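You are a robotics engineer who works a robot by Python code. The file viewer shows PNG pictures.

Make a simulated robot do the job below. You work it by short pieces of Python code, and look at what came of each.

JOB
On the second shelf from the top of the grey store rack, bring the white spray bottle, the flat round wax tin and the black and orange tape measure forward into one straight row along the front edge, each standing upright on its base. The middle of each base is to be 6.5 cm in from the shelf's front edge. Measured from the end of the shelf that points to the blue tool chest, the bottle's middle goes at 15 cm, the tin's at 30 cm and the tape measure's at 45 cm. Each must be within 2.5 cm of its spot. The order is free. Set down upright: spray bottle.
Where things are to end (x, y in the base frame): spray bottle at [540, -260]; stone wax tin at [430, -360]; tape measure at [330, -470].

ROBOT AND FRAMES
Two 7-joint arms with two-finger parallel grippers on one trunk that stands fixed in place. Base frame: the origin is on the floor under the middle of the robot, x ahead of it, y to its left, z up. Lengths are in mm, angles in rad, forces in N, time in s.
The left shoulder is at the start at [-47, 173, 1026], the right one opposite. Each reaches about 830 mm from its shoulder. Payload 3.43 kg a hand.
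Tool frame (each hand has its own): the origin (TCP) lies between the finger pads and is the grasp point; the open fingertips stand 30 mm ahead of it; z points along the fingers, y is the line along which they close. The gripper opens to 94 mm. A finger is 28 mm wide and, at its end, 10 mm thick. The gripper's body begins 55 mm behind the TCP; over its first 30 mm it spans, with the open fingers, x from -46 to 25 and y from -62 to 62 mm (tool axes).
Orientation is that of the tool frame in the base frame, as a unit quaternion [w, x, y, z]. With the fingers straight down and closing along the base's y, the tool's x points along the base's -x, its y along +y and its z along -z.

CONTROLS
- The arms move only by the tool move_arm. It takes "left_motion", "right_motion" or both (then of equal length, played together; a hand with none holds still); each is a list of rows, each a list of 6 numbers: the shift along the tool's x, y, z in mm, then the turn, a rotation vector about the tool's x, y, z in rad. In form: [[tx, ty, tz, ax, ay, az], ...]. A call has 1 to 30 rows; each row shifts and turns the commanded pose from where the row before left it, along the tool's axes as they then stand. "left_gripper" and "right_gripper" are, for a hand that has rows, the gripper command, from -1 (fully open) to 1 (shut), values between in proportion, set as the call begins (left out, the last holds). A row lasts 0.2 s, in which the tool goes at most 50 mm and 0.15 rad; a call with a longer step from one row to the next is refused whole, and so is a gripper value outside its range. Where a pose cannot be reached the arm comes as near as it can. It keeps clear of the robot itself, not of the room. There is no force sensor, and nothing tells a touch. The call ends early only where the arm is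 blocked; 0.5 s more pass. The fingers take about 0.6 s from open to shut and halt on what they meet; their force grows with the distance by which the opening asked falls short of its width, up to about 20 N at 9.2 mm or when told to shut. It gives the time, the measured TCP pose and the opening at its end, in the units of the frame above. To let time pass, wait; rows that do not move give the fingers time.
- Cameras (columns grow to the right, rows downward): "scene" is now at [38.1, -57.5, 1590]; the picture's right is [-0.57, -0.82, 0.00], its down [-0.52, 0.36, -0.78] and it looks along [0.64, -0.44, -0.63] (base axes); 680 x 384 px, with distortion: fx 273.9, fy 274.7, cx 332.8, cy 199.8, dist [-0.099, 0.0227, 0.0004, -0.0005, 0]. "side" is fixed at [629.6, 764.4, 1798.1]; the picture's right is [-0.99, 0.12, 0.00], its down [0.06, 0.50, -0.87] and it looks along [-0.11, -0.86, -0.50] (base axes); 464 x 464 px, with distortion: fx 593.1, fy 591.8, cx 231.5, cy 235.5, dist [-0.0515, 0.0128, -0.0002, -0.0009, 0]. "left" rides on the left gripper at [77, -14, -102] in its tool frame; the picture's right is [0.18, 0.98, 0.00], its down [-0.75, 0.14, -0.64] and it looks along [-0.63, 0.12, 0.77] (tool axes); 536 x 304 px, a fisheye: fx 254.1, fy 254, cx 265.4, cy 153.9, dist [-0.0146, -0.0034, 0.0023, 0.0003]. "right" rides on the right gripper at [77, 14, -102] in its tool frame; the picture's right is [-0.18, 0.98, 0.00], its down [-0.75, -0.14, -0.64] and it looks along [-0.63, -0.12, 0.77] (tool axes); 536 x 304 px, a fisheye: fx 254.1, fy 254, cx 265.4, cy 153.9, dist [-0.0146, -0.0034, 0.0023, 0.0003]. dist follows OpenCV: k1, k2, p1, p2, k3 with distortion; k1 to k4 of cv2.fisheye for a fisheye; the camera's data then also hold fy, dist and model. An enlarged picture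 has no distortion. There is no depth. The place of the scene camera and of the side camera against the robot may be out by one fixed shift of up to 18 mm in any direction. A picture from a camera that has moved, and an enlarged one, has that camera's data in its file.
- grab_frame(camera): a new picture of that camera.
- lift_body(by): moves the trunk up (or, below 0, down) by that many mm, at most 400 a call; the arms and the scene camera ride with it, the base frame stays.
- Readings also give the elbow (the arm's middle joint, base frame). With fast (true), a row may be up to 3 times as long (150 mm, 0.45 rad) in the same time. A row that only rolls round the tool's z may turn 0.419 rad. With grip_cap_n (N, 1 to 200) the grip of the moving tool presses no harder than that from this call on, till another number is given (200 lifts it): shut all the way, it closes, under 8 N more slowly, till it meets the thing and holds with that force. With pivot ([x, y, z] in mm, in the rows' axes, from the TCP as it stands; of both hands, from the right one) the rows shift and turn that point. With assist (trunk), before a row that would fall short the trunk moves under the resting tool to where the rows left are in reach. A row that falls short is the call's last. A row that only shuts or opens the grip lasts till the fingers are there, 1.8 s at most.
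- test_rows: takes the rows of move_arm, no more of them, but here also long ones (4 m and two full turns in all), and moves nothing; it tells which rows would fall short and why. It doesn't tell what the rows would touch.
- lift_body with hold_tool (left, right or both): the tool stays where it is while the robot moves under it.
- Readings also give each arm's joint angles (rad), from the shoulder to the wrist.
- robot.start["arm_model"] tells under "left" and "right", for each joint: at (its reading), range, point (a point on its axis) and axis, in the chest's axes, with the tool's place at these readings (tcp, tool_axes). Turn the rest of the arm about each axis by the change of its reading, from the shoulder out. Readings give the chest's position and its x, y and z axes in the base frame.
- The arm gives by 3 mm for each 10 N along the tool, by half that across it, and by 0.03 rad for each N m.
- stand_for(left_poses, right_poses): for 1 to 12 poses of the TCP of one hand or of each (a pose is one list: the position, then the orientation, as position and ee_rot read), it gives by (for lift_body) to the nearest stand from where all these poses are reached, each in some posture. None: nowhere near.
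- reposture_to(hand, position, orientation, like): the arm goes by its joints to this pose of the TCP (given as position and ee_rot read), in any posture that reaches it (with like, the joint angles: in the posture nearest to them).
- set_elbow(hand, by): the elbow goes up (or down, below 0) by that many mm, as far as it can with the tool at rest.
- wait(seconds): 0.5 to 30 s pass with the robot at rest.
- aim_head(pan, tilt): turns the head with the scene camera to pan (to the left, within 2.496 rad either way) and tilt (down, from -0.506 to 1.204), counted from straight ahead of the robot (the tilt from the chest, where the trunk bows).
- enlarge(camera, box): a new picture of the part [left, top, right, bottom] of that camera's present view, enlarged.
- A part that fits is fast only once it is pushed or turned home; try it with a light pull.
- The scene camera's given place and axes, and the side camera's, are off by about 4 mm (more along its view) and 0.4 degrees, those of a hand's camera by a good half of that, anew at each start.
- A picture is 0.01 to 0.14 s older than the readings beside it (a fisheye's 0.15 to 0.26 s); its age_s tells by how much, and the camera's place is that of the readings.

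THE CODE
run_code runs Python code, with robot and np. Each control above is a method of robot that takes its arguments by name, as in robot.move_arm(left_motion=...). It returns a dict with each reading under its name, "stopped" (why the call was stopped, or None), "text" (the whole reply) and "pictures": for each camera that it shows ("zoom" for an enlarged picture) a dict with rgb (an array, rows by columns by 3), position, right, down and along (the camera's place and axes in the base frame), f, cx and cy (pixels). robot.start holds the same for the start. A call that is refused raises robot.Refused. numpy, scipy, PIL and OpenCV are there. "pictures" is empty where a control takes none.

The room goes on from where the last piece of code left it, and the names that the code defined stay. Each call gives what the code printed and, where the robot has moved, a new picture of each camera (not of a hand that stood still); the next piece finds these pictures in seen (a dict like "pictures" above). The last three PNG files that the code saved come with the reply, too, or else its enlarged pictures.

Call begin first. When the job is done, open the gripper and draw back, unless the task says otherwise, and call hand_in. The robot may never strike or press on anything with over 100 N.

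Request:
begin()

```text
The code runs in /workdir/runs/start0.
t: 0.0
left_position: [297.0, -3.1, 1276.8]
left_ee_rot: [0.001, 0.0, 1.0, -0.001]
left_finger_gap: 94.2
left_joint angles: [-1.225, 0.499, -0.747, 0.82, -0.035, 2.011, 0.496]
left_elbow: [73.7, 114.9, 1324.9]
right_position: [207.4, -299.0, 1276.1]
right_ee_rot: [-0.001, -0.001, 1.0, 0.0]
right_finger_gap: 93.9
right_joint angles: [0.386, -0.267, 0.389, 1.302, -0.265, 1.946, -0.138]
right_elbow: [-52.8, -252.3, 1340.3]
trunk travel left (down, up): [-301.0, 35.0]
chest position: [-75.5, -0.7, 1030.2]
chest axes: [[0.9925, 0.0002, -0.1219], [-0.0002, 1.0, 0.0], [0.1219, 0.0, 0.9925]]
head pan, tilt: [-0.609, 0.684]
at 0 s; pictures: scene, right, left, side
```

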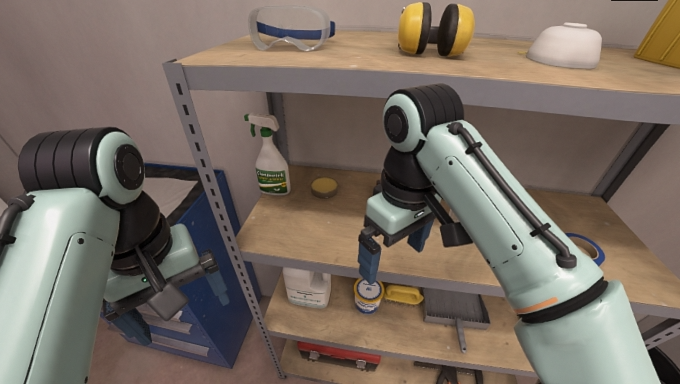

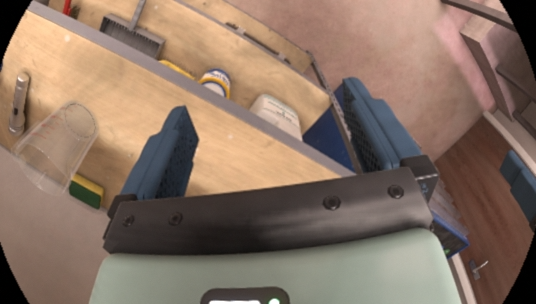

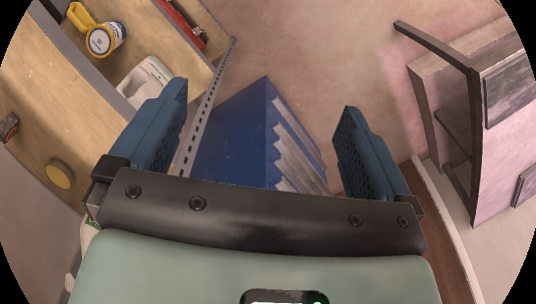

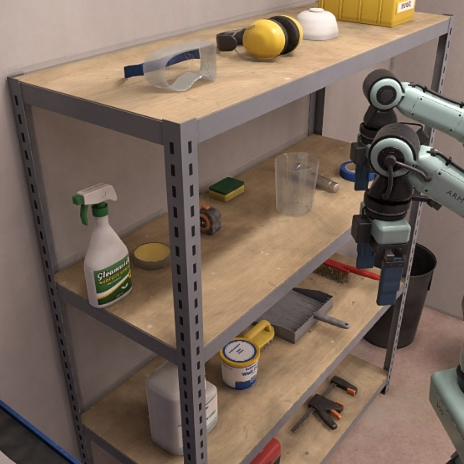

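```python
import json
s=robot.start
for k,v in s.items():
    if k not in('pictures','text'): print(k, v)
for c,p in s['pictures'].items():
    print(c,{k:v for k,v in p.items() if k!='rgb'})
r1=robot.enlarge(camera='side',box=[40,140,270,370])
r2=robot.enlarge(camera='scene',box=[200,90,420,280])
print(r1['text'])
print({k:v for k,v in r1['pictures']['zoom'].items() if k!='rgb'}, r1['pictures']['zoom']['rgb'].shape)
```

```text
stopped None
t 0.0
left_position [297.0, -3.1, 1276.8]
left_ee_rot [0.001, 0.0, 1.0, -0.001]
left_finger_gap 94.2
left_joint angles [-1.225, 0.499, -0.747, 0.82, -0.035, 2.011, 0.496]
left_elbow [73.7, 114.9, 1324.9]
right_position [207.4, -299.0, 1276.1]
right_ee_rot [-0.001, -0.001, 1.0, 0.0]
right_finger_gap 93.9
right_joint angles [0.386, -0.267, 0.389, 1.302, -0.265, 1.946, -0.138]
right_elbow [-52.8, -252.3, 1340.3]
trunk travel left (down, up) [-301.0, 35.0]
chest position [-75.5, -0.7, 1030.2]
chest axes [[0.9925, 0.0002, -0.1219], [-0.0002, 1.0, 0.0], [0.1219, 0.0, 0.9925]]
head pan, tilt [-0.609, 0.684]
arm_model {'left': {'at': [-1.22557, 0.49986, -0.74683, 0.81961, -0.03508, 2.00992, 0.4962], 'range': [[-2.25147, 2.25147], [-1.46608, 2.05949], [-2.56563, 2.56563], [0.03491, 2.56563], [-2.86234, 2.86234], [-2.00713, 2.00713], [-3.00197, 3.00197]], 'point': [[30.0, 119.2, -148.5], [30.0, 173.4, 0.0], [45.7, 161.6, 94.7], [112.7, 117.1, 308.5], [166.3, 84.4, 388.4], [315.5, -2.6, 493.9], [324.2, -2.7, 424.4]], 'axis': [[0.0, 0.3429, 0.9394], [0.941, 0.3179, -0.116], [-0.1622, 0.1227, -0.9791], [0.4888, 0.8719, 0.0283], [-0.7372, 0.4301, -0.5211], [0.4722, 0.8796, 0.0581], [-0.1241, 0.0011, 0.9923]], 'slides': [False, False, False, False, False, False, False], 'tcp': [341.0, -2.9, 290.5], 'tool_axes': [[-0.9923, -0.0003, -0.1241], [-0.0002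, 1.0, -0.0011], [0.1241, -0.0011, -0.9923]]}, 'right': {'at': [0.38502, -0.26651, 0.38956, 1.30202, -0.26546, 1.94534, -0.13858], 'range': [[-2.25147, 2.25147], [-1.46608, 2.05949], [-2.56563, 2.56563], [0.03491, 2.56563], [-2.86234, 2.86234], [-2.00713, 2.00713], [-3.00197, 3.00197]], 'point': [[30.0, -119.2, -148.5], [30.0, -173.4, 0.0], [6.4, -196.4, 90.9], [-14.3, -252.5, 311.4], [51.1, -272.3, 386.7], [227.2, -298.3, 483.0], [235.7, -298.3, 413.5]], 'axis': [[0.0, 0.3429, -0.9394], [0.3756, 0.8706, 0.3178], [-0.2441, -0.2379, 0.9401], [0.0079, 0.9689, 0.2472], [0.8701, -0.1285, 0.4758], [0.1369, 0.9904, 0.0171], [0.1224, 0.0003, -0.9925]], 'slides': [False, False, False, False, False, False, False], 'tcp': [252.3, -298.2, 279.5], 'tool_axes': [[-0.9925, -0.0002, -0.1224], [-0.0002, 1.0, 0.0002], [0.1224, 0.0003, -0.9925]]}}
scene {'position': array([  38.1,  -57.5, 1590. ]), 'right': array([-0.5724, -0.82  ,  0.    ]), 'down': array([-0.5179,  0.3615, -0.7753]), 'along': array([ 0.6357, -0.4438, -0.6316]), 'f': 273.9, 'cx': 332.8, 'cy': 199.8, 'fy': 274.7, 'dist': array([-0.099 ,  0.0227,  0.0004, -0.0005,  0.    ]), 'model': 'radial', 'age_s': 0.039}
right {'position': array([ 130.4, -282.9, 1378.5]), 'right': array([ 1.854e-01,  9.827e-01, -6.000e-04]), 'down': array([ 0.7532, -0.1416,  0.6424]), 'along': array([ 0.6312, -0.1196, -0.7664]), 'f': 254.1, 'cx': 265.4, 'cy': 153.9, 'fy': 254.0, 'dist': array([-0.0146, -0.0034,  0.0023,  0.0003]), 'model': 'fisheye', 'age_s': 0.216}
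left {'position': array([ 218.5,  -17.6, 1378.4]), 'right': array([-0.1843,  0.9829, -0.0024]), 'down': array([0.7534, 0.1428, 0.6419]), 'along': array([ 0.6313,  0.1165, -0.7668]), 'f': 254.1, 'cx': 265.4, 'cy': 153.9, 'fy': 254.0, 'dist': array([-0.0146, -0.0034,  0.0023,  0.0003]), 'model': 'fisheye', 'age_s': 0.233}
side {'position': array([ 629.6,  764.4, 1798.1]), 'right': array([-0.9925,  0.1224,  0.    ]), 'down': array([ 0.0612,  0.496 , -0.8662]), 'along': array([-0.106 , -0.8597, -0.4997]), 'f': 593.1, 'cx': 231.5, 'cy': 235.5, 'fy': 591.8, 'dist': array([-0.0515,  0.0128, -0.0002, -0.0009,  0.    ]), 'model': 'radial', 'age_s': 0.034}
2.00 times; it has an f, cx and cy of its own
{'position': array([ 629.6,  764.4, 1798.1]), 'right': array([-0.9925,  0.1224,  0.    ]), 'down': array([ 0.0612,  0.496 , -0.8662]), 'along': array([-0.106 , -0.8597, -0.4997]), 'f': 1185.6, 'cx': 386.0, 'cy': 192.4, 'age_s': 0.034} (464, 464, 3)
at 0 s; pictures: 002_zoom.png, 003_zoom.png
```

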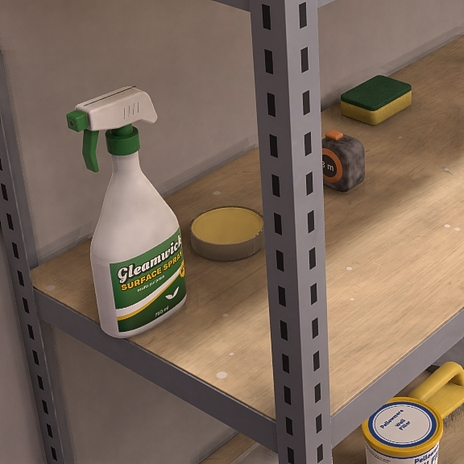

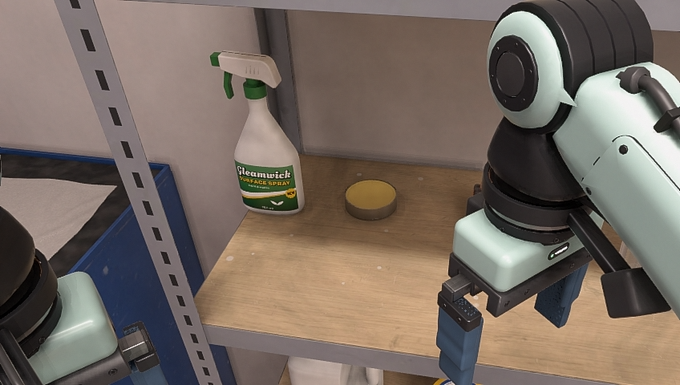

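```python
import cv2
from PIL import Image
from scipy.spatial.transform import Rotation as Rot
np.set_printoptions(precision=3,suppress=True,linewidth=150)
def Kmat(p): return np.array([[p['f'],0,p['cx']],[0,p.get('fy',p['f']),p['cy']],[0,0,1.]])
def ray(p,u,v):
    K=Kmat(p); pt=np.array([[[u,v]]],float)
    if 'dist' in p and p.get('model')=='fisheye': n=cv2.fisheye.undistortPoints(pt,K,np.array(p['dist'],float))[0,0]
    elif 'dist' in p: n=cv2.undistortPointsIter(pt,K,np.array(p['dist'],float),None,None,(3,100,1e-9))[0,0]
    else: n=np.array([(u-p['cx'])/p['f'],(v-p['cy'])/p.get('fy',p['f'])])
    d=n[0]*np.array(p['right'])+n[1]*np.array(p['down'])+np.array(p['along'])
    return np.array(p['position'],float),d/np.linalg.norm(d)
def proj(p,X):
    X=np.atleast_2d(np.array(X,float))-p['position']
    C=np.stack([X@p['right'],X@p['down'],X@p['along']],1)
    K=Kmat(p)
    if 'dist' in p and p.get('model')=='fisheye':
        r=np.hypot(C[:,0],C[:,1]); th=np.arctan2(r,C[:,2]); k=p['dist']
        td=th*(1+k[0]*th**2+k[1]*th**4+k[2]*th**6+k[3]*th**8)
        return np.stack([K[0,0]*td*C[:,0]/r+K[0,2],K[1,1]*td*C[:,1]/r+K[1,2]],1)
    d=np.array(p['dist'],float) if 'dist' in p else np.zeros(5)
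    return cv2.projectPoints(C.reshape(-1,1,3),np.zeros(3),np.zeros(3),K,d)[0].reshape(-1,2)
def tri(*obs):
    A=np.zeros((3,3));b=np.zeros(3);rs=[ray(*o) for o in obs]
    for o,d in rs:
        M=np.eye(3)-np.outer(d,d);A+=M;b+=M@o
    X=np.linalg.solve(A,b)
    return X,[round(float(np.linalg.norm(np.cross(X-o,d))),1) for o,d in rs]
def onz(p,u,v,z):
    o,d=ray(p,u,v); return o+d*(z-o[2])/d[2]
zs=r1['pictures']['zoom']; zc=r2['pictures']['zoom']
print('tin top',tri((zs,227,225),(zc,371,194)))
print('nozzle',tri((zs,73,121),(zc,213,59)))
print('trigger tip',tri((zs,95,169),(zc,231,98)))
print('spot',tri((zs,222,375),(zc,231,258)))
S0=robot.start['pictures']
a=robot.enlarge(camera='side',box=[0,40,232,272])['pictures']['zoom']
b=robot.enlarge(camera='side',box=[190,100,400,310])['pictures']['zoom']
c=robot.enlarge(camera='scene',box=[140,0,400,150])['pictures']['zoom']
```

```text
tin top (array([ 669.203, -464.438, 1048.086]), [3.8, 3.8])
nozzle (array([ 802.079, -283.231, 1285.68 ]), [3.6, 3.6])
trigger tip (array([ 789.301, -294.073, 1226.408]), [3.5, 3.5])
spot (array([ 678.065, -209.628, 1024.897]), [2.3, 2.3])
at 0 s; pictures: 004_zoom.png, 005_zoom.png, 006_zoom.png
```

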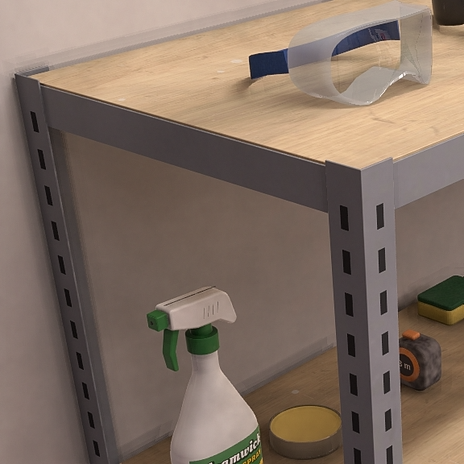

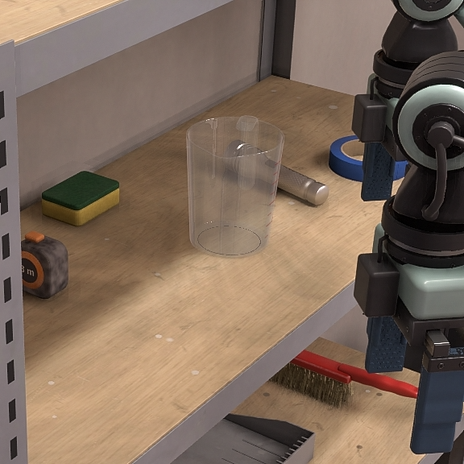

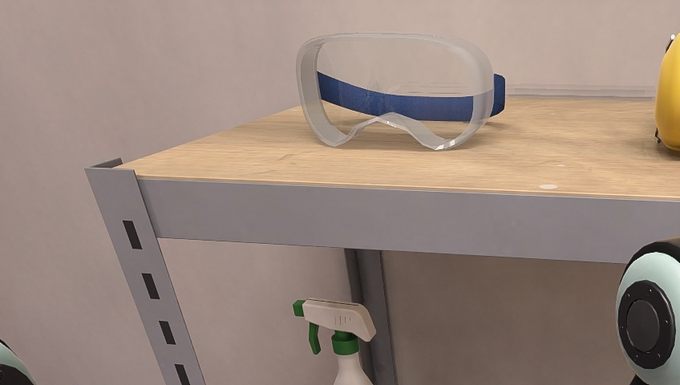

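```python
print('post top',tri((a,361,169),(c,85,169)))
print('post top in',tri((a,393,160),(c,133,170)))
print('beam bottom',tri((a,397,208),(c,158,237)))
print('beam top',tri((a,393,162),(c,137,179)))
print('2nd beam top at post',tri((zs,331,417),(zc,202,322)))
print('2nd beam bottom at post',tri((zs,333,452),(zc,209,343)))
for z in (1020,1025,1030):
  print(z,'front edge side',onz(S0['side'],204,347,z),onz(S0['side'],350,232,z),onz(b,352,283,z))
  print('front edge scene',onz(S0['scene'],240,252,z),onz(S0['scene'],355,267,z),onz(S0['scene'],490,287,z),onz(S0['scene'],670,308,z))
  print('left edge', onz(zs,35,288,z),onz(zs,272,420,z),onz(zc,195,297,z),onz(zc,245,213,z))
  print('tape',onz(zs,342,185,z),'cup',onz(b,229,240,z),'sponge',onz(b,80,210,z),'bottle',onz(zs,140,315,z))
```

```text
post top (array([ 600.824,  -98.34 , 1495.33 ]), [2.8, 2.8])
post top in (array([ 574.81 , -124.215, 1494.365]), [1.1, 1.1])
beam bottom (array([ 572.235, -126.178, 1451.847]), [2.7, 2.7])
beam top (array([ 574.493, -125.357, 1490.444]), [2.9, 2.9])
2nd beam top at post (array([ 572.997, -126.426, 1030.196]), [1.3, 1.3])
2nd beam bottom at post (array([ 572.324, -126.196,  985.731]), [0.8, 0.8])
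1020 front edge side [ 572.848 -141.027 1020.   ] [ 149.473 -554.194 1020.   ] [ 142.764 -575.356 1020.   ]
front edge scene [ 572.76  -124.886 1020.   ] [ 357.924 -349.769 1020.   ] [ 115.918 -580.763 1020.   ] [-186.816 -887.805 1020.   ]
left edge [ 892.954 -404.969 1020.   ] [ 630.98 -142.53 1020.  ] [ 632.195 -135.006 1020.   ] [ 774.516 -272.958 1020.   ]
tape [ 520.119 -600.934 1020.   ] cup [ 267.919 -706.205 1020.   ] sponge [ 450.242 -818.117 1020.   ] bottle [ 769.913 -336.595 1020.   ]
1025 front edge side [ 573.212 -135.209 1025.   ] [ 152.558 -545.721 1025.   ] [ 145.893 -566.747 1025.   ]
front edge scene [ 568.07  -124.295 1025.   ] [ 355.119 -347.205 1025.   ] [ 115.235 -576.173 1025.   ] [-184.843 -880.522 1025.   ]
left edge [ 891.262 -397.455 1025.   ] [ 630.971 -136.702 1025.   ] [ 626.984 -134.326 1025.   ] [ 768.056 -271.068 1025.   ]
tape [ 520.823 -592.161 1025.   ] cup [ 270.244 -696.755 1025.   ] sponge [ 451.394 -807.948 1025.   ] bottle [ 769.012 -329.52  1025.   ]
1030 front edge side [ 573.577 -129.391 1030.   ] [ 155.644 -537.248 1030.   ] [ 149.021 -558.138 1030.   ]
front edge scene [ 563.38  -123.704 1030.   ] [ 352.313 -344.641 1030.   ] [ 114.552 -571.583 1030.   ] [-182.87  -873.238 1030.   ]
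left edge [ 889.569 -389.94  1030.   ] [ 630.962 -130.875 1030.   ] [ 621.773 -133.646 1030.   ] [ 761.596 -269.178 1030.   ]
tape [ 521.526 -583.387 1030.   ] cup [ 272.568 -687.305 1030.   ] sponge [ 452.547 -797.779 1030.   ] bottle [ 768.11  -322.445 1030.   ]
at 0 s; pictures: none, as the robot has not moved
```

```python
O=np.array([599.,-105.,0]); U=np.array([-.7071,-.7071,0]); V=np.array([.7071,-.7071,0]); Z=np.array([0,0,1.])
def uv(X): X=np.array(X,float); return np.array([(X-O)@U,(X-O)@V,X[2]])
def W(u,v,z): return O+u*U+v*V+z*Z
def ori(yaw,pitch,camup=True,roll=0):
    # yaw: heading of fingers (deg), pitch below horizontal (deg)
    y,p=np.radians([yaw,pitch])
    z=np.array([np.cos(y)*np.cos(p),np.sin(y)*np.cos(p),-np.sin(p)])
    x=np.array([np.cos(y)*np.sin(p),np.sin(y)*np.sin(p),np.cos(p)])
    if not camup: x=-x
    R=np.stack([x,np.cross(z,x),z],1)
    return R@Rot.from_rotvec([0,0,np.radians(roll)]).as_matrix()
def quat(R): q=Rot.from_matrix(R).as_quat(); return [float(q[3]),float(q[0]),float(q[1]),float(q[2])]
def mat(q): return Rot.from_quat([q[1],q[2],q[3],q[0]]).as_matrix()
def pose(P,R): return [float(x) for x in P]+quat(R)
for name,P,yaw,pit in [('bottle',(765,-325,1215),-15,0),('bottle',(765,-325,1215),-30,0),('bottle',(765,-325,1215),-45,0),('bottle',(765,-325,1100),-10,0),('tin',(669,-464,1060),-25,45),('tin',(669,-464,1060),-25,60),('tin',(669,-464,1060),-25,90),('tape',(521,-585,1070),-40,45),('tape',(521,-585,1070),-40,80)]:
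    for cu in (True,False):
        r=robot.stand_for(right_poses=[pose(P,ori(yaw,pit,cu))])
        print(name,P,yaw,pit,cu,r['text'])
```

```text
bottle (765, -325, 1215) -15 0 True by: None
bottle (765, -325, 1215) -15 0 False by: None
bottle (765, -325, 1215) -30 0 True by: None
bottle (765, -325, 1215) -30 0 False by: None
bottle (765, -325, 1215) -45 0 True by: None
bottle (765, -325, 1215) -45 0 False by: None
bottle (765, -325, 1100) -10 0 True by: None
bottle (765, -325, 1100) -10 0 False by: None
tin (669, -464, 1060) -25 45 True by: None
tin (669, -464, 1060) -25 45 False by: None
tin (669, -464, 1060) -25 60 True by: None
tin (669, -464, 1060) -25 60 False by: None
tin (669, -464, 1060) -25 90 True by: None
tin (669, -464, 1060) -25 90 False by: None
tape (521, -585, 1070) -40 45 True by: 0.0
tape (521, -585, 1070) -40 45 False by: 0.0
tape (521, -585, 1070) -40 80 True by: None
tape (521, -585, 1070) -40 80 False by: None
at 0 s; pictures: scene, side
```

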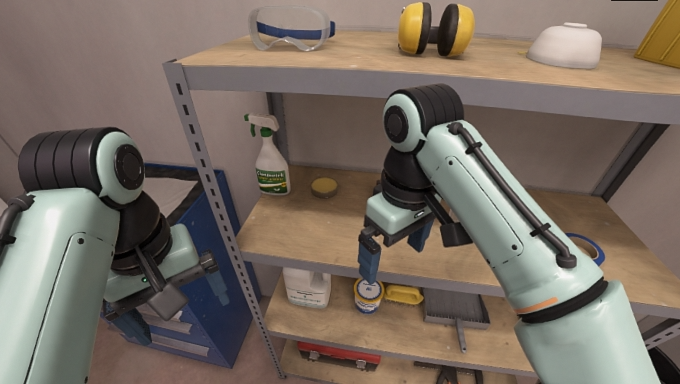

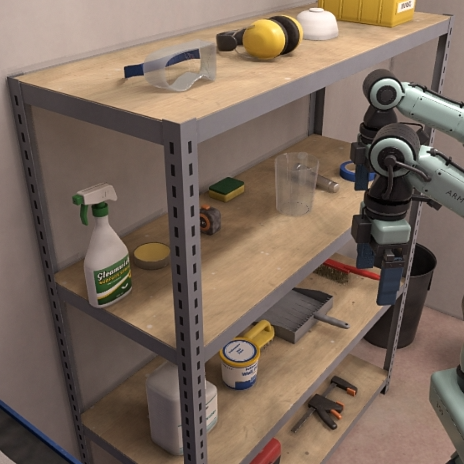

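```python
AM=robot.start['arm_model']
def fk(hand,q,chest,all=False):
    m=AM[hand]; Cp,CR=chest
    R=np.eye(3); t=np.zeros(3); pts=[];axs=[]
    for i in range(7):
        p=np.array(m['point'][i]); ax=np.array(m['axis'][i]); ax=ax/np.linalg.norm(ax)
        pts.append(Cp+CR@(R@p+t)); axs.append(CR@R@ax)
        Ri=Rot.from_rotvec(ax*(q[i]-m['at'][i])).as_matrix()
        t=R@(p-Ri@p)+t; R=R@Ri
    P=Cp+CR@(R@np.array(m['tcp'])+t); T=CR@R@np.array(m['tool_axes']).T
    return (P,T,np.array(pts),np.array(axs)) if all else (P,T)
def chest_of(r): return np.array(r['chest position'],float),np.array(r['chest axes'],float).T
ch=chest_of(robot.start)
P,T,pts,axs=fk('right',robot.start['right_joint angles'],ch,True); print(P,T,pts,sep='\n')
print(np.linalg.norm(pts[3]-pts[1]),np.linalg.norm(pts[5]-pts[3]),np.linalg.norm(P-pts[5]))
import time
def maxreach(z,head,yaw,pit,cu=True):
    S=np.array([-47,-173.]); d=np.array([np.cos(np.radians(head)),np.sin(np.radians(head))])
    lo,hi=600,1000;by=None
    for i in range(7):
        m=(lo+hi)/2; p=S+d*m
        r=robot.stand_for(right_poses=[pose((p[0],p[1],z),ori(yaw,pit,cu))])
        if r['by'] is None: hi=m
        else: lo=m;by=r['by']
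    return lo,by,S+d*lo
t=time.time()
for z,h,y,p in [(1215,-10,-10,0),(1215,-10,-10,-12),(1100,-10,-10,0),(1060,-22,-22,0),(1060,-22,-22,15),(1060,-22,-22,30),(1060,-22,-22,45)]:
    print(z,h,y,p,maxreach(z,h,y,p),time.time()-t)
```

```text
[ 208.73  -299.088 1276.873]
[[-1.     0.002 -0.   ]
 [ 0.002  1.     0.001]
 [ 0.     0.    -1.   ]]
[[ -63.803 -119.894  879.157]
 [ -45.69  -174.094 1026.543]
 [ -58.06  -197.057 1119.644]
 [ -51.794 -253.117 1341.027]
 [  22.268 -273.005 1407.793]
 [ 208.752 -299.249 1481.906]
 [ 208.673 -299.228 1411.892]]
324.31796925745465 299.76561457477936 205.0334951759517
1215 -10 -10 0 (765.625, 0.0, array([ 706.993, -305.949])) 1.0371885299682617
1215 -10 -10 -12 (775.0, 0.0, array([ 716.226, -307.577])) 2.1715009212493896
1100 -10 -10 0 (790.625, 0.0, array([ 731.614, -310.291])) 3.118242025375366
1060 -22 -22 0 (796.875, 0.0, array([ 691.85 , -471.515])) 4.086821794509888
1060 -22 -22 15 (784.375, 0.0, array([ 680.26 , -466.832])) 5.02114200592041
1060 -22 -22 30 (753.125, 0.0, array([ 651.285, -455.126])) 5.923243522644043
1060 -22 -22 45 (709.375, 0.0, array([ 610.721, -438.737])) 6.893298625946045
at 0 s; pictures: scene, side
```

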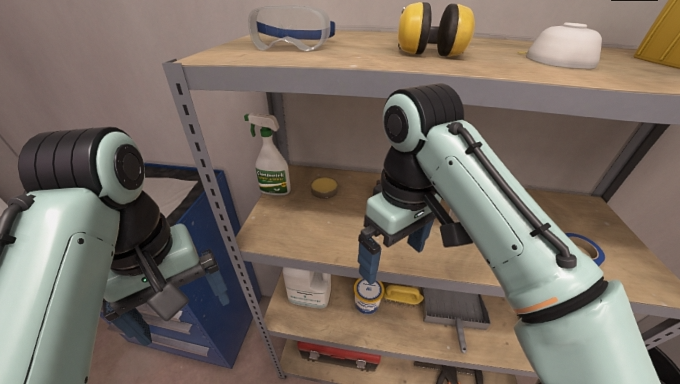

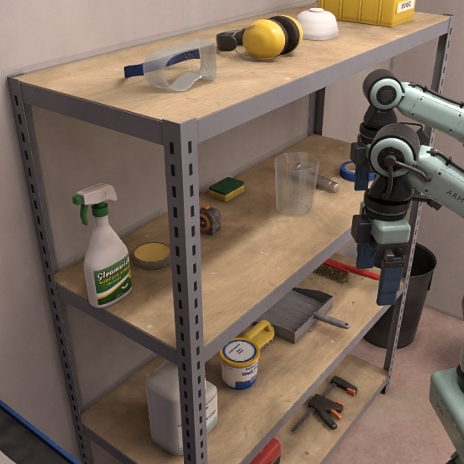

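```python
for z,h,y,p in [(1000,-10,-10,0),(900,-10,-10,0),(800,-10,-10,0),(700,-10,-10,0),(1150,-10,-10,-15),(1100,-10,-10,-10),(1215,-10,-10,-25)]:
    print(z,h,y,p,maxreach(z,h,y,p))
def rowto(P0,R0,P1,R1):
    return list(R0.T@(np.array(P1)-P0))+list(Rot.from_matrix(R0.T@R1).as_rotvec())
P0=np.array(robot.start['right_position']);R0=mat(robot.start['right_ee_rot'])
for P1 in [(740,-320,1100),(765,-325,1100),(750,-322,1200)]:
  r=robot.test_rows(right_motion=[[float(x) for x in rowto(P0,R0,P1,ori(-10,-5,False))]])
  print(r['text'])
```

```text
1000 -10 -10 0 (796.875, 0.0, array([ 737.769, -311.376]))
900 -10 -10 0 (784.375, 0.0, array([ 725.459, -309.205]))
800 -10 -10 0 (778.125, -300.0, array([ 719.304, -308.12 ]))
700 -10 -10 0 (784.375, -300.0, array([ 725.459, -309.205]))
1150 -10 -10 -15 (784.375, 0.0, array([ 725.459, -309.205]))
1100 -10 -10 -10 (790.625, 0.0, array([ 731.614, -310.291]))
1215 -10 -10 -25 (768.75, 0.0, array([ 710.071, -306.492]))
every row is in reach
every row is in reach
right hand would fall short: row 1 (row 1: the arm is stretched; short by 6.0 mm and 0.017 rad; no clear posture reaches the last pose from here; with assist the robot looks for a place from which the rows are in reach)
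at 0 s; pictures: scene, side
```

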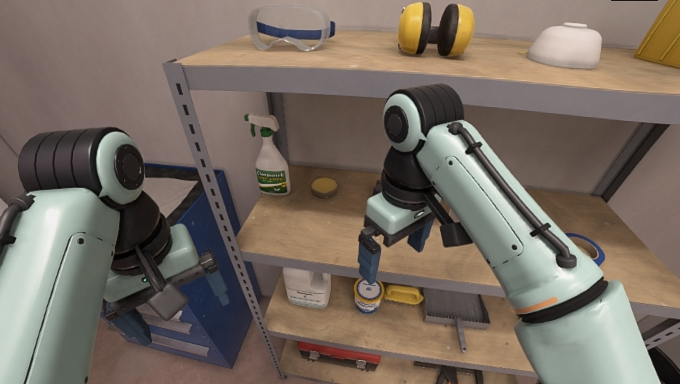

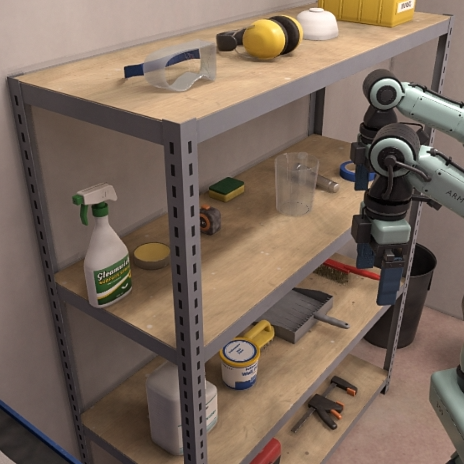

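```python
ST=dict(robot.start)
def upd(r):
    for k,v in r.items():
        if k not in('pictures','text'): ST[k]=v
    return r
def cur(hand): return np.array(ST[hand+'_position'],float),mat(ST[hand+'_ee_rot'])
def mkrows(P0,R0,wps,step=25,astep=0.1):
    rows=[];poses=[]
    for P1,R1 in wps:
        P1=np.array(P1,float); rv=Rot.from_matrix(R0.T@R1).as_rotvec()
        n=max(1,int(np.ceil(max(np.linalg.norm(P1-P0)/step,np.linalg.norm(rv)/astep))))
        Pp,Rp=P0,R0
        for i in range(1,n+1):
            Pi=P0+(P1-P0)*i/n; Ri=R0@Rot.from_rotvec(rv*i/n).as_matrix()
            rows.append([float(x) for x in rowto(Pp,Rp,Pi,Ri)]); poses.append((Pi,Ri)); Pp,Rp=Pi,Ri
        P0,R0=P1,R1
    return rows,poses
def show(hand='right'):
    P,R=cur(hand); z=R[:,2]
    print(hand,'P',P,'uv',uv(P),'yaw %.1f pitch %.1f'%(np.degrees(np.arctan2(z[1],z[0])),-np.degrees(np.arcsin(z[2]))),'ytilt %.1f'%np.degrees(np.arcsin(R[2,1])),'gap',ST[hand+'_finger_gap'],'q',ST[hand+'_joint angles'],'elbow',ST[hand+'_elbow'],'chest',ST['chest position'],'stopped',ST['stopped'],'t',ST['t'])
def go(hand,wps,step=25,astep=0.1,grip=None,test=True,**kw):
    P0,R0=cur(hand); rows,_=mkrows(P0,R0,wps,step,astep)
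    if test and len(rows)<=30:
        t=robot.test_rows(**{hand+'_motion':rows})['text']
        if 'every row is in reach' not in t: print('NOT MOVED:',t); return None
    for i in range(0,len(rows),30):
        a={hand+'_motion':rows[i:i+30]}
        if grip is not None: a[hand+'_gripper']=grip
        r=upd(robot.move_arm(**a,**kw))
        if r['stopped']: print(r['text']); break
    show(hand); return r
r=upd(robot.lift_body(by=35)); print(r['text'])
P,R=cur('left')
r=go('left',[((190,190,P[2]-20),R)],step=35)
print(r['text'])
```

```text
t: 1.2
left_position: [294.0, -2.5, 1312.4]
left_ee_rot: [0.003, 0.0, 1.0, 0.0]
left_finger_gap: 94.2
left_joint angles: [-1.061, 0.384, -0.337, 0.986, -0.197, 1.967, 0.663]
left_elbow: [87.0, 152.4, 1367.9]
right_position: [206.0, -298.8, 1311.2]
right_ee_rot: [0.001, 0.0, 1.0, 0.001]
right_finger_gap: 93.9
right_joint angles: [0.222, -0.283, 0.267, 1.382, -0.297, 1.96, -0.099]
right_elbow: [-50.9, -262.0, 1372.3]
trunk travel left (down, up): [-335.0, 0.0]
chest position: [-51.5, 0.8, 1063.3]
chest axes: [[0.9978, 0.0, -0.0658], [0.0, 1.0, 0.0], [0.0658, 0.0, 0.9978]]
head pan, tilt: [-0.609, 0.684]
left P [ 192.4  189.6 1290.9] uv [  79.195 -495.819 1290.9  ] yaw 0.0 pitch 89.7 ytilt 0.0 gap 94.2 q [-1.077, -0.293, -0.286, 1.602, -0.412, 1.998, 0.658] elbow [-20.8, 337.8, 1341.9] chest [-49.1, -0.5, 1064.4] stopped None t 3.2
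t: 3.2
left_position: [192.4, 189.6, 1290.9]
left_ee_rot: [0.003, 0.0, 1.0, 0.0]
left_finger_gap: 94.2
left_joint angles: [-1.077, -0.293, -0.286, 1.602, -0.412, 1.998, 0.658]
left_elbow: [-20.8, 337.8, 1341.9]
right_position: [208.9, -298.7, 1311.1]
right_ee_rot: [0.001, 0.0, 1.0, 0.001]
right_finger_gap: 93.9
right_joint angles: [0.222, -0.284, 0.267, 1.384, -0.297, 1.96, -0.099]
right_elbow: [-54.9, -264.4, 1373.1]
left joints allow a turn about the tool's z of: [3.665, -2.443]
trunk travel left (down, up): [-335.0, 0.0]
chest position: [-49.1, -0.5, 1064.4]
chest axes: [[0.9978, 0.0, -0.067], [0.0, 1.0, 0.0002], [0.067, -0.0002, 0.9978]]
head pan, tilt: [-0.609, 0.684]
at 3 s; pictures: scene, right, left, side
```

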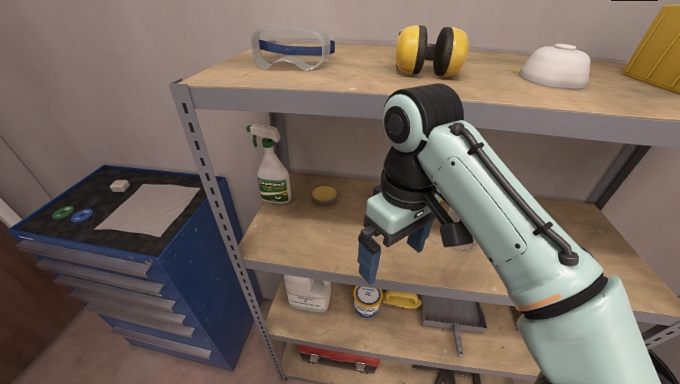

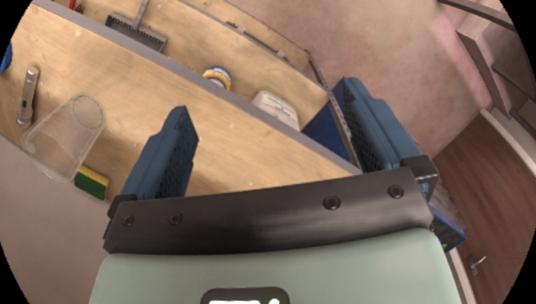

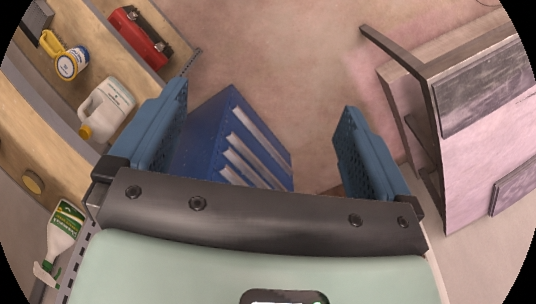

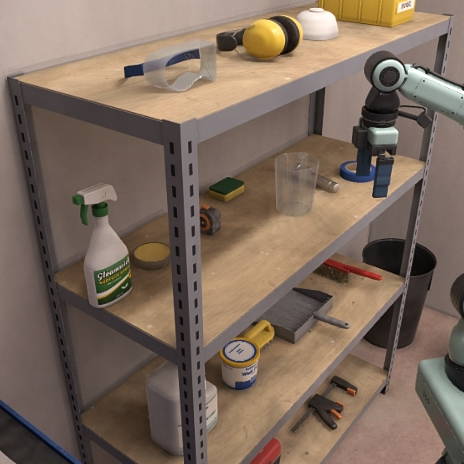

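```python
from scipy.optimize import least_squares
def ik(hand,P,R,q0,w=0.02,chest=None):
    chest=chest or chest_of(ST); rg=np.array(AM[hand]['range'])
    q0=np.clip(q0,rg[:,0]+1e-3,rg[:,1]-1e-3)
    def f(q):
        p,T=fk(hand,q,chest)
        return np.r_[(p-P)/10,Rot.from_matrix(R.T@T).as_rotvec()*30,w*(q-q0)]
    s=least_squares(f,q0,bounds=(rg[:,0],rg[:,1]),max_nfev=60)
    p,T=fk(hand,s.x,chest)
    return s.x,np.linalg.norm(p-P),np.linalg.norm(Rot.from_matrix(R.T@T).as_rotvec())
rng=np.random.default_rng(0); rg=np.array(AM['right']['range'])
def sols(P,R,n=25,hand='right'):
    out=[];rg=np.array(AM[hand]['range'])
    for i in range(n):
        q,e,ea=ik(hand,np.array(P,float),R,rng.uniform(rg[:,0],rg[:,1])*0.8)
        if e<1 and ea<0.01:
            m=np.minimum(q-rg[:,0],rg[:,1]-q); m[3]+=1
            out.append((m.min(),q,fk(hand,q,chest_of(ST),True)[2][3]))
    out.sort(key=lambda x:-x[0])
    for m,q,e in out[:8]: print('  %.2f'%m,q,'elbow',e.round())
    return out
t=time.time()
for nm,P,y,p in [('stage',(330,-300,1200),-25,35),('tinplace',(425,-358,1065),-23,35),('tin',(659,-460,1065),-23,35),('tape',(515,-580,1075),-38,40),('bottle',(760,-324,1215),-12,0)]:
    print(nm); sols(P,ori(y,p),16)
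print(time.time()-t)
```

```text
stage
  0.99 [-0.381 -0.473 -0.102  2.269 -1.309  0.845 -1.913] elbow [-107. -321. 1338.]
  0.99 [ 0.022 -0.477  0.155  2.269 -1.164  0.66  -2.007] elbow [-117. -270. 1356.]
  0.99 [ 0.029 -0.478  0.16   2.269 -1.161  0.657 -2.009] elbow [-117. -269. 1357.]
  0.97 [ 0.1   -0.484  0.204  2.269 -1.128  0.625 -2.033] elbow [-117. -259. 1359.]
  0.96 [ 0.134 -0.487  0.225  2.269 -1.111  0.609 -2.046] elbow [-118. -255. 1361.]
  0.56 [ 0.495 -0.55   0.435  2.269  2.306 -0.442  0.869] elbow [-116. -199. 1371.]
  0.52 [ 0.664 -0.597  0.52   2.269 -0.602  0.369 -2.481] elbow [-110. -168. 1374.]
  0.45 [ 0.579 -0.571  0.478  2.269  2.408 -0.404  0.778] elbow [-113. -184. 1373.]
tinplace
  0.94 [ 0.013 -0.02  -0.206  2.238  0.92  -0.383  2.062] elbow [  29. -292. 1361.]
  0.92 [ 0.497 -0.02   0.272  2.238  0.909 -0.375  2.078] elbow [  30. -289. 1362.]
  0.90 [ 0.993 -0.027  0.76   2.238  0.892 -0.364  2.103] elbow [  31. -286. 1363.]
  0.68 [-0.937 -0.047 -1.133  2.238 -2.181  0.417 -1.142] elbow [  26. -303. 1357.]
  0.65 [ 1.483  1.006  1.914  2.238  1.02  -1.339  1.274] elbow [  43. -483. 1140.]
  0.65 [-0.19  -0.021 -0.407  2.238 -2.217  0.388 -1.086] elbow [  29. -293. 1360.]
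  0.64 [-0.107 -0.02  -0.324  2.238 -2.219  0.386 -1.083] elbow [  29. -293. 1360.]
  0.64 [ 1.469  1.04   1.927  2.238  1.009 -1.372  1.253] elbow [  46. -484. 1130.]
tin
  1.23 [ 0.662  0.826  0.836  0.979  1.629 -0.641  0.733] elbow [ 206. -370. 1190.]
  1.22 [ 0.657  0.822  0.821  0.979  1.641 -0.635  0.733] elbow [ 206. -369. 1191.]
  1.18 [ 0.719  0.883  1.014  0.979  1.493 -0.718  0.732] elbow [ 205. -379. 1175.]
  1.08 [ 0.59   0.778  0.646  0.979  1.781 -0.565  0.716] elbow [ 208. -358. 1203.]
  1.05 [ 0.573  0.77   0.605  0.979  1.815 -0.55   0.709] elbow [ 208. -355. 1206.]
  0.86 [-0.175  0.939 -1.16   0.98  -2.005 -0.474 -0.647] elbow [ 262. -222. 1217.]
  0.83 [-0.17   0.93  -1.139  0.98  -2.031 -0.465 -0.638] elbow [ 261. -223. 1218.]
  0.67 [-0.14   0.885 -1.02   0.98  -2.189 -0.418 -0.571] elbow [ 255. -233. 1225.]
tape
  0.96 [ 0.944  0.476  0.639  1.318  1.904 -0.528  0.832] elbow [ 114. -388. 1267.]
  0.86 [ 1.266  1.005  1.708  1.318  1.142 -1.139  0.793] elbow [ 100. -466. 1136.]
  0.80 [ 0.796  0.439  0.403  1.318  2.063 -0.453  0.764] elbow [ 122. -372. 1277.]
  0.72 [ 0.728  0.428  0.301  1.318  2.138 -0.425  0.725] elbow [ 126. -365. 1280.]
  0.72 [-0.219  0.977 -1.67   1.318  1.565  0.749  2.286] elbow [ 259. -215. 1224.]
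  0.71 [ 0.983  0.491  0.707  1.318 -1.283  0.553 -2.293] elbow [ 111. -393. 1263.]
  0.56 [ 0.593  0.417  0.1    1.318  2.298 -0.377  0.631] elbow [ 133. -353. 1286.]
  0.49 [ 0.54   0.416  0.022  1.318  2.368 -0.36   0.587] elbow [ 136. -348. 1288.]
bottle
  1.16 [ 0.181  0.895  0.352  0.684  0.81  -0.24   1.711] elbow [ 260. -269. 1196.]
  1.16 [ 0.132  0.884  0.205  0.684  0.795 -0.209  1.844] elbow [ 261. -262. 1201.]
  1.14 [ 0.247  0.92   0.561  0.685  0.803 -0.285  1.546] elbow [ 261. -279. 1188.]
  1.03 [ 0.371  1.029  1.074  0.685  0.699 -0.397  1.191] elbow [ 265. -296. 1161.]
  0.96 [-0.278  1.098 -1.307  0.685 -0.805 -0.23  -1.557] elbow [ 279. -177. 1189.]
  0.93 [ 0.063  0.878  0.003  0.684  0.732 -0.169  2.068] elbow [ 261. -251. 1206.]
  0.59 [-0.182  0.958 -0.774  0.684 -0.442 -0.117 -2.41 ] elbow [ 269. -206. 1207.]
  0.50 [ 0.107  0.881  0.131  0.685 -2.364  0.195 -1.221] elbow [ 261. -258. 1203.]
14.959424495697021
at 3 s; pictures: none, as the robot has not moved
```

```python
BOX={'shelf':((0,0,985),(1300,415,1030)),'top':((0,0,1450),(1300,415,1495)),'post':((-2,-2,0),(38,38,1495)),'postb':((-2,378,0),(38,417,1495)),'wall':((-500,430,0),(1800,600,2500)),
     'cup':((583,120,1030),(703,240,1190))}
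def bdist(pts,b):
    q=np.stack([(pts-O)@U,(pts-O)@V,pts[:,2]],1); lo,hi=np.array(b[0]),np.array(b[1])
    return np.linalg.norm(np.maximum(0,np.maximum(lo-q,q-hi)),axis=1)
def armspheres(hand,q,chest=None):
    P,T,pts,_=fk(hand,q,chest or chest_of(ST),True); L=[];s=np.linspace(0,1,8)[:,None]
    L+= [(p,60,'upper') for p in pts[1]+s*(pts[3]-pts[1])]
    L+= [(p,52,'fore') for p in pts[3]+s*(pts[5]-pts[3])]
    L+= [(P+T@np.array([0,0,z]),48,'wrist') for z in(-205,-170,-130)]
    L+= [(P+T@np.array([x,y,z]),18,'body') for x in(-30,10) for y in(-48,0,48) for z in(-70,-100)]
    L+= [(P+T@np.array([85,14 if hand=='right' else -14,-110]),35,'cam')]
    L+= [(P+T@np.array([0,y,z]),14,'finger') for y in(-52,52) for z in(16,-10,-40)]
    return np.array([l[0] for l in L]),np.array([l[1] for l in L]),[l[2] for l in L]
def clear(hand,q,skip=()):
    p,r,n=armspheres(hand,q); best=(1e9,)
    for k,b in BOX.items():
        d=bdist(p,b)-r
        for i in np.argsort(d):
            if n[i] in skip: continue
            if d[i]<best[0]: best=(round(float(d[i])),k,n[i])
            break
    return best
q0=np.array(ST['right_joint angles'])
Ps=np.array([330,-230,1250.]);Rs=ori(-12,25)
qs,e,ea=ik('right',Ps,Rs,np.array([1.0,0.2,1.2,2.2,1.0,-0.9,1.6]));print(qs,e,ea)
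for s in np.linspace(0,1,11):
    q=q0+(qs-q0)*s; P,T,pts,_=fk('right',q,chest_of(ST),True)
    print('%.1f'%s,P.round(),uv(P).round(),T[:,2],'elbow',pts[3].round(),'wrist',pts[5].round(),clear('right',q))
```

```text
[ 0.071 -0.571  0.33   2.289  2.023 -0.497  1.068] 0.0005741416912231493 2.3111925649444105e-06
0.0 [ 208. -299. 1311.] [ 414. -140. 1311.] [-0.001  0.004 -1.   ] elbow [ -52. -263. 1372.] wrist [ 208. -300. 1516.] (75, 'top', 'body')
0.1 [ 247. -245. 1305.] [ 348. -150. 1305.] [ 0.195  0.206 -0.959] elbow [ -62. -261. 1372.] wrist [ 207. -287. 1502.] (90, 'top', 'body')
0.2 [ 278. -189. 1315.] [ 286. -167. 1315.] [ 0.357  0.416 -0.837] elbow [ -71. -259. 1371.] wrist [ 205. -275. 1486.] (107, 'top', 'fore')
0.3 [ 302. -143. 1337.] [ 236. -183. 1337.] [ 0.49   0.583 -0.648] elbow [ -80. -258. 1370.] wrist [ 202. -262. 1470.] (117, 'top', 'fore')
0.4 [ 322. -113. 1366.] [ 201. -190. 1366.] [ 0.608  0.67  -0.425] elbow [ -90. -257. 1368.] wrist [ 198. -251. 1453.] (129, 'top', 'fore')
0.5 [ 340. -104. 1391.] [ 182. -184. 1391.] [ 0.721  0.659 -0.214] elbow [ -99. -256. 1366.] wrist [ 192. -239. 1435.] (136, 'top', 'body')
0.6 [ 356. -115. 1404.] [ 179. -165. 1404.] [ 0.831  0.553 -0.061] elbow [-108. -255. 1364.] wrist [ 185. -228. 1417.] (117, 'top', 'body')
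0.7 [ 368. -140. 1397.] [ 189. -139. 1397.] [ 0.926  0.377 -0.001] elbow [-118. -254. 1361.] wrist [ 178. -218. 1397.] (89, 'top', 'finger')
0.8 [ 371. -173. 1367.] [ 210. -113. 1367.] [ 0.984  0.169 -0.051] elbow [-127. -253. 1358.] wrist [ 169. -208. 1378.] (73, 'top', 'finger')
0.9 [ 360. -206. 1316.] [ 240.  -98. 1316.] [ 0.979 -0.032 -0.202] elbow [-136. -253. 1354.] wrist [ 159. -199. 1357.] (121, 'top', 'finger')
1.0 [ 330. -230. 1250.] [ 279. -102. 1250.] [ 0.887 -0.188 -0.423] elbow [-145. -253. 1351.] wrist [ 148. -191. 1337.] (131, 'top', 'cam')
at 3 s; pictures: none, as the robot has not moved
```

```python
def repost(hand,q):
    P,T=fk(hand,q,chest_of(ST))
    r=upd(robot.reposture_to(hand=hand,position=[float(x) for x in P],orientation=quat(T),like=[float(x) for x in q]))
    show(hand); print('   wanted',q, clear(hand,np.array(ST[hand+'_joint angles']))); return r
for s in (0.33,0.66,1.0):
    q=q0+(qs-q0)*s
    r=repost('right',q)
    if r['stopped'] or np.abs(np.array(ST['right_joint angles'])-q).max()>0.4: print(r['text']);break
```

```text
right P [ 308.2 -131.7 1346.2] uv [ 224.504 -186.745 1346.2  ] yaw 49.6 pitch 35.6 ytilt 49.4 gap 93.9 q [0.157, -0.377, 0.278, 1.682, 0.461, 1.148, 0.29] elbow [-85.1, -259.2, 1367.3] chest [-48.9, -0.3, 1064.5] stopped None t 5.0
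   wanted [ 0.172 -0.379  0.288  1.683  0.469  1.149  0.286] (121, 'top', 'fore')
right P [ 363.4 -127.3 1403.4] uv [ 182.361 -150.824 1403.4  ] yaw 26.8 pitch 0.6 ytilt 58.4 gap 93.9 q [0.08, -0.468, 0.286, 1.981, 1.199, 0.318, 0.702] elbow [-113.3, -256.9, 1358.6] chest [-48.9, -0.4, 1064.5] stopped None t 6.7
   wanted [ 0.122 -0.473  0.309  1.981  1.235  0.338  0.671] (105, 'top', 'finger')
right P [ 328.9 -230.4 1250.2] uv [ 279.658 -102.317 1250.2  ] yaw -11.7 pitch 25.1 ytilt -0.3 gap 93.9 q [0.049, -0.567, 0.314, 2.281, 2.026, -0.506, 1.059] elbow [-142.4, -257.9, 1348.2] chest [-49.7, -0.5, 1062.5] stopped None t 8.6
   wanted [ 0.071 -0.571  0.33   2.289  2.023 -0.497  1.068] (130, 'top', 'cam')
at 9 s; pictures: scene, right, side
```

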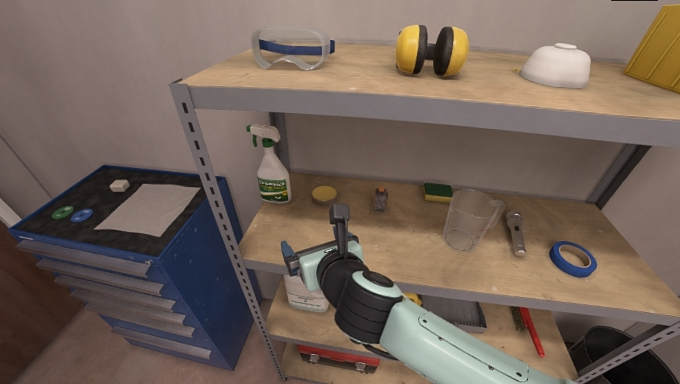

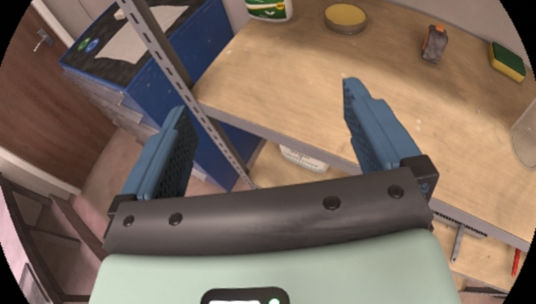

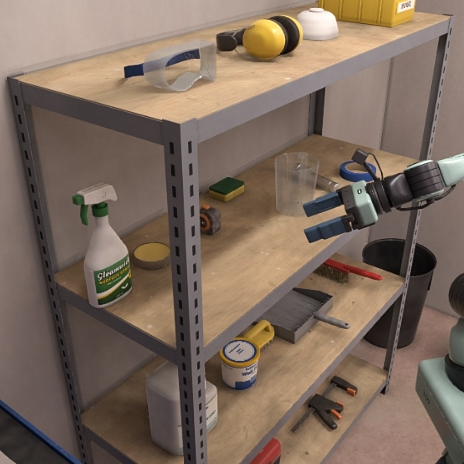

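```python
def zoom(cam,X,half,):
    p=robot.grab_frame(camera=cam)['pictures'][cam]
    u,v=proj(p,X)[0]; H,Wd=p['rgb'].shape[:2]
    hw,hh=half*Wd/max(H,Wd),half*H/max(H,Wd)
    u=np.clip(u,hw,Wd-hw);v=np.clip(v,hh,H-hh)
    return robot.enlarge(camera=cam,box=[int(round(u-hw)),int(round(v-hh)),int(round(u+hw)),int(round(v+hh))])['pictures']['zoom']
A1=dict(seen)
c1=robot.enlarge(camera='scene',box=[300,160,413,224])['pictures']['zoom']
s1=robot.enlarge(camera='side',box=[126,190,226,290])['pictures']['zoom']
h1=robot.enlarge(camera='right',box=[310,0,460,85])['pictures']['zoom']
```

```text
at 9 s; pictures: 137_zoom.png, 138_zoom.png, 139_zoom.png
```

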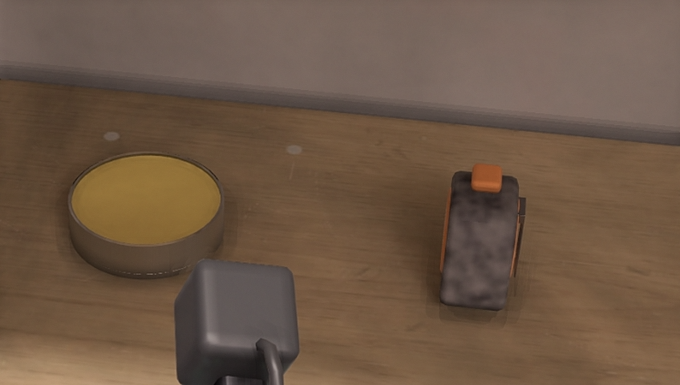

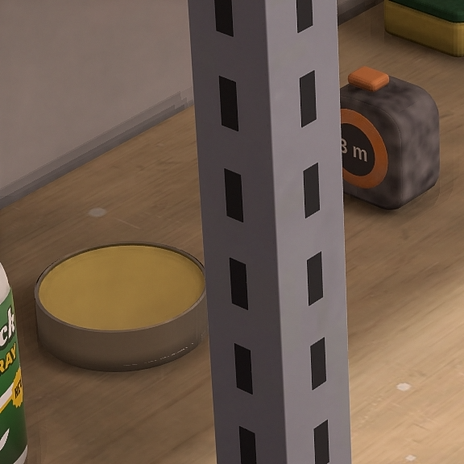

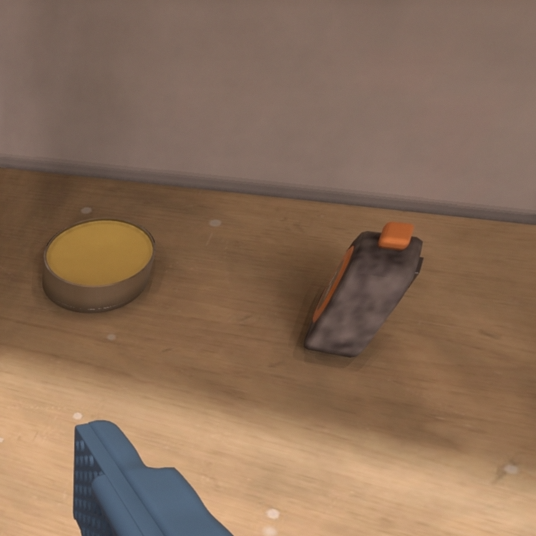

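```python
for nm,pc,ps,ph in [('spotA',(112,136),(97,212),(86,210)),('tin',(146,199),(122,291),(99,252)),('btn',(487,173),(368,74),(397,231))]:
    print(nm,'c+s',tri((c1,*pc),(s1,*ps)),'h+s',tri((h1,*ph),(s1,*ps)),'c+h',tri((c1,*pc),(h1,*ph)))
r=upd(robot.set_elbow(hand='right',by=-60)); show()
r=go('right',[((470,-440,1230),ori(-30,15))],step=25)
print(clear('right',np.array(ST['right_joint angles'])))
A2=r['pictures']
```

```text
spotA c+s (array([ 676.397, -447.477, 1099.589]), [7.2, 7.2]) h+s (array([ 677.411, -460.159, 1091.586]), [7.6, 7.6]) c+h (array([ 731.572, -483.736, 1045.876]), [3.9, 3.9])
tin c+s (array([ 669.217, -463.56 , 1047.003]), [2.7, 2.7]) h+s (array([ 671.039, -471.504, 1046.565]), [1.4, 1.4]) c+h (array([ 632.634, -444.342, 1077.714]), [4.4, 4.4])
btn c+s (array([ 528.371, -592.29 , 1098.381]), [3.8, 3.8]) h+s (array([ 529.368, -599.851, 1098.228]), [0.2, 0.2]) c+h (array([ 500.154, -560.275, 1126.043]), [1.2, 1.2])
right P [ 328.8 -230.3 1250. ] uv [ 279.658 -102.459 1250.   ] yaw -11.8 pitch 25.1 ytilt -0.2 gap 93.9 q [-1.075, -0.578, -0.333, 2.295, 1.625, -1.114, 1.279] elbow [-63.6, -400.5, 1292.4] chest [-48.3, -1.5, 1065.4] stopped None t 10.9
right P [ 471.  -440.5 1230.9] uv [ 327.741  146.723 1230.9  ] yaw -30.4 pitch 14.7 ytilt 0.4 gap 93.9 q [-1.15, -0.232, -1.197, 1.887, 1.044, -0.599, 1.674] elbow [8.0, -346.7, 1334.2] chest [-48.0, -1.3, 1063.3] stopped None t 13.7
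(74, 'top', 'cam')
at 14 s; pictures: scene, right, side
```

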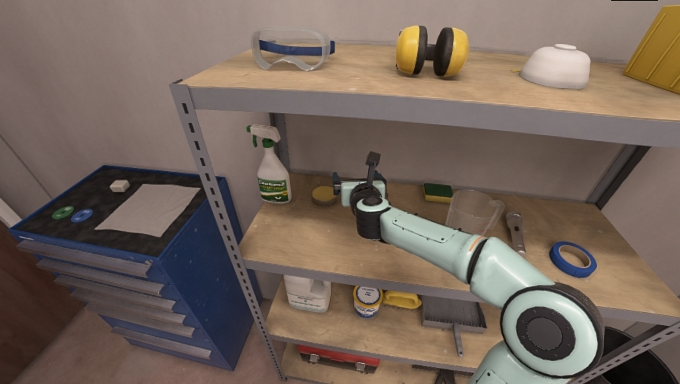

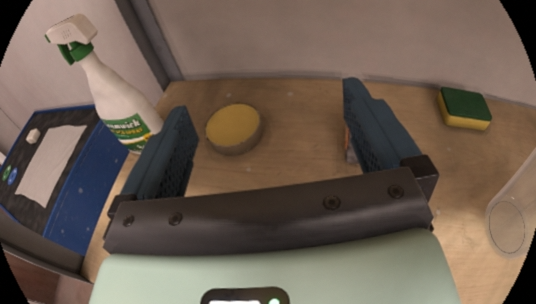

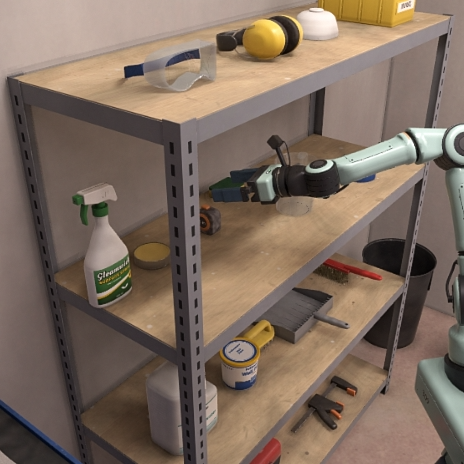

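```python
TIN=np.array([669,-468,1050.])
h2=zoom('right',TIN,50)
hb2=robot.enlarge(camera='right',box=[0,0,280,159])['pictures']['zoom']
r=go('right',[((540,-410,1170),ori(-23,25))],step=25)
h3=zoom('right',TIN,70)
print(clear('right',np.array(ST['right_joint angles'])))
```

```text
right P [ 538.7 -409.7 1169.2] uv [ 258.091  172.815 1169.2  ] yaw -22.8 pitch 25.2 ytilt -0.3 gap 93.9 q [-0.705, 0.3, -1.124, 1.695, 0.967, -0.023, 2.159] elbow [106.0, -231.7, 1355.7] chest [-48.6, -0.5, 1063.6] stopped None t 15.2
(118, 'shelf', 'finger')
at 15 s; pictures: scene, right, side, 145_zoom.png, 146_zoom.png, 150_zoom.png
```

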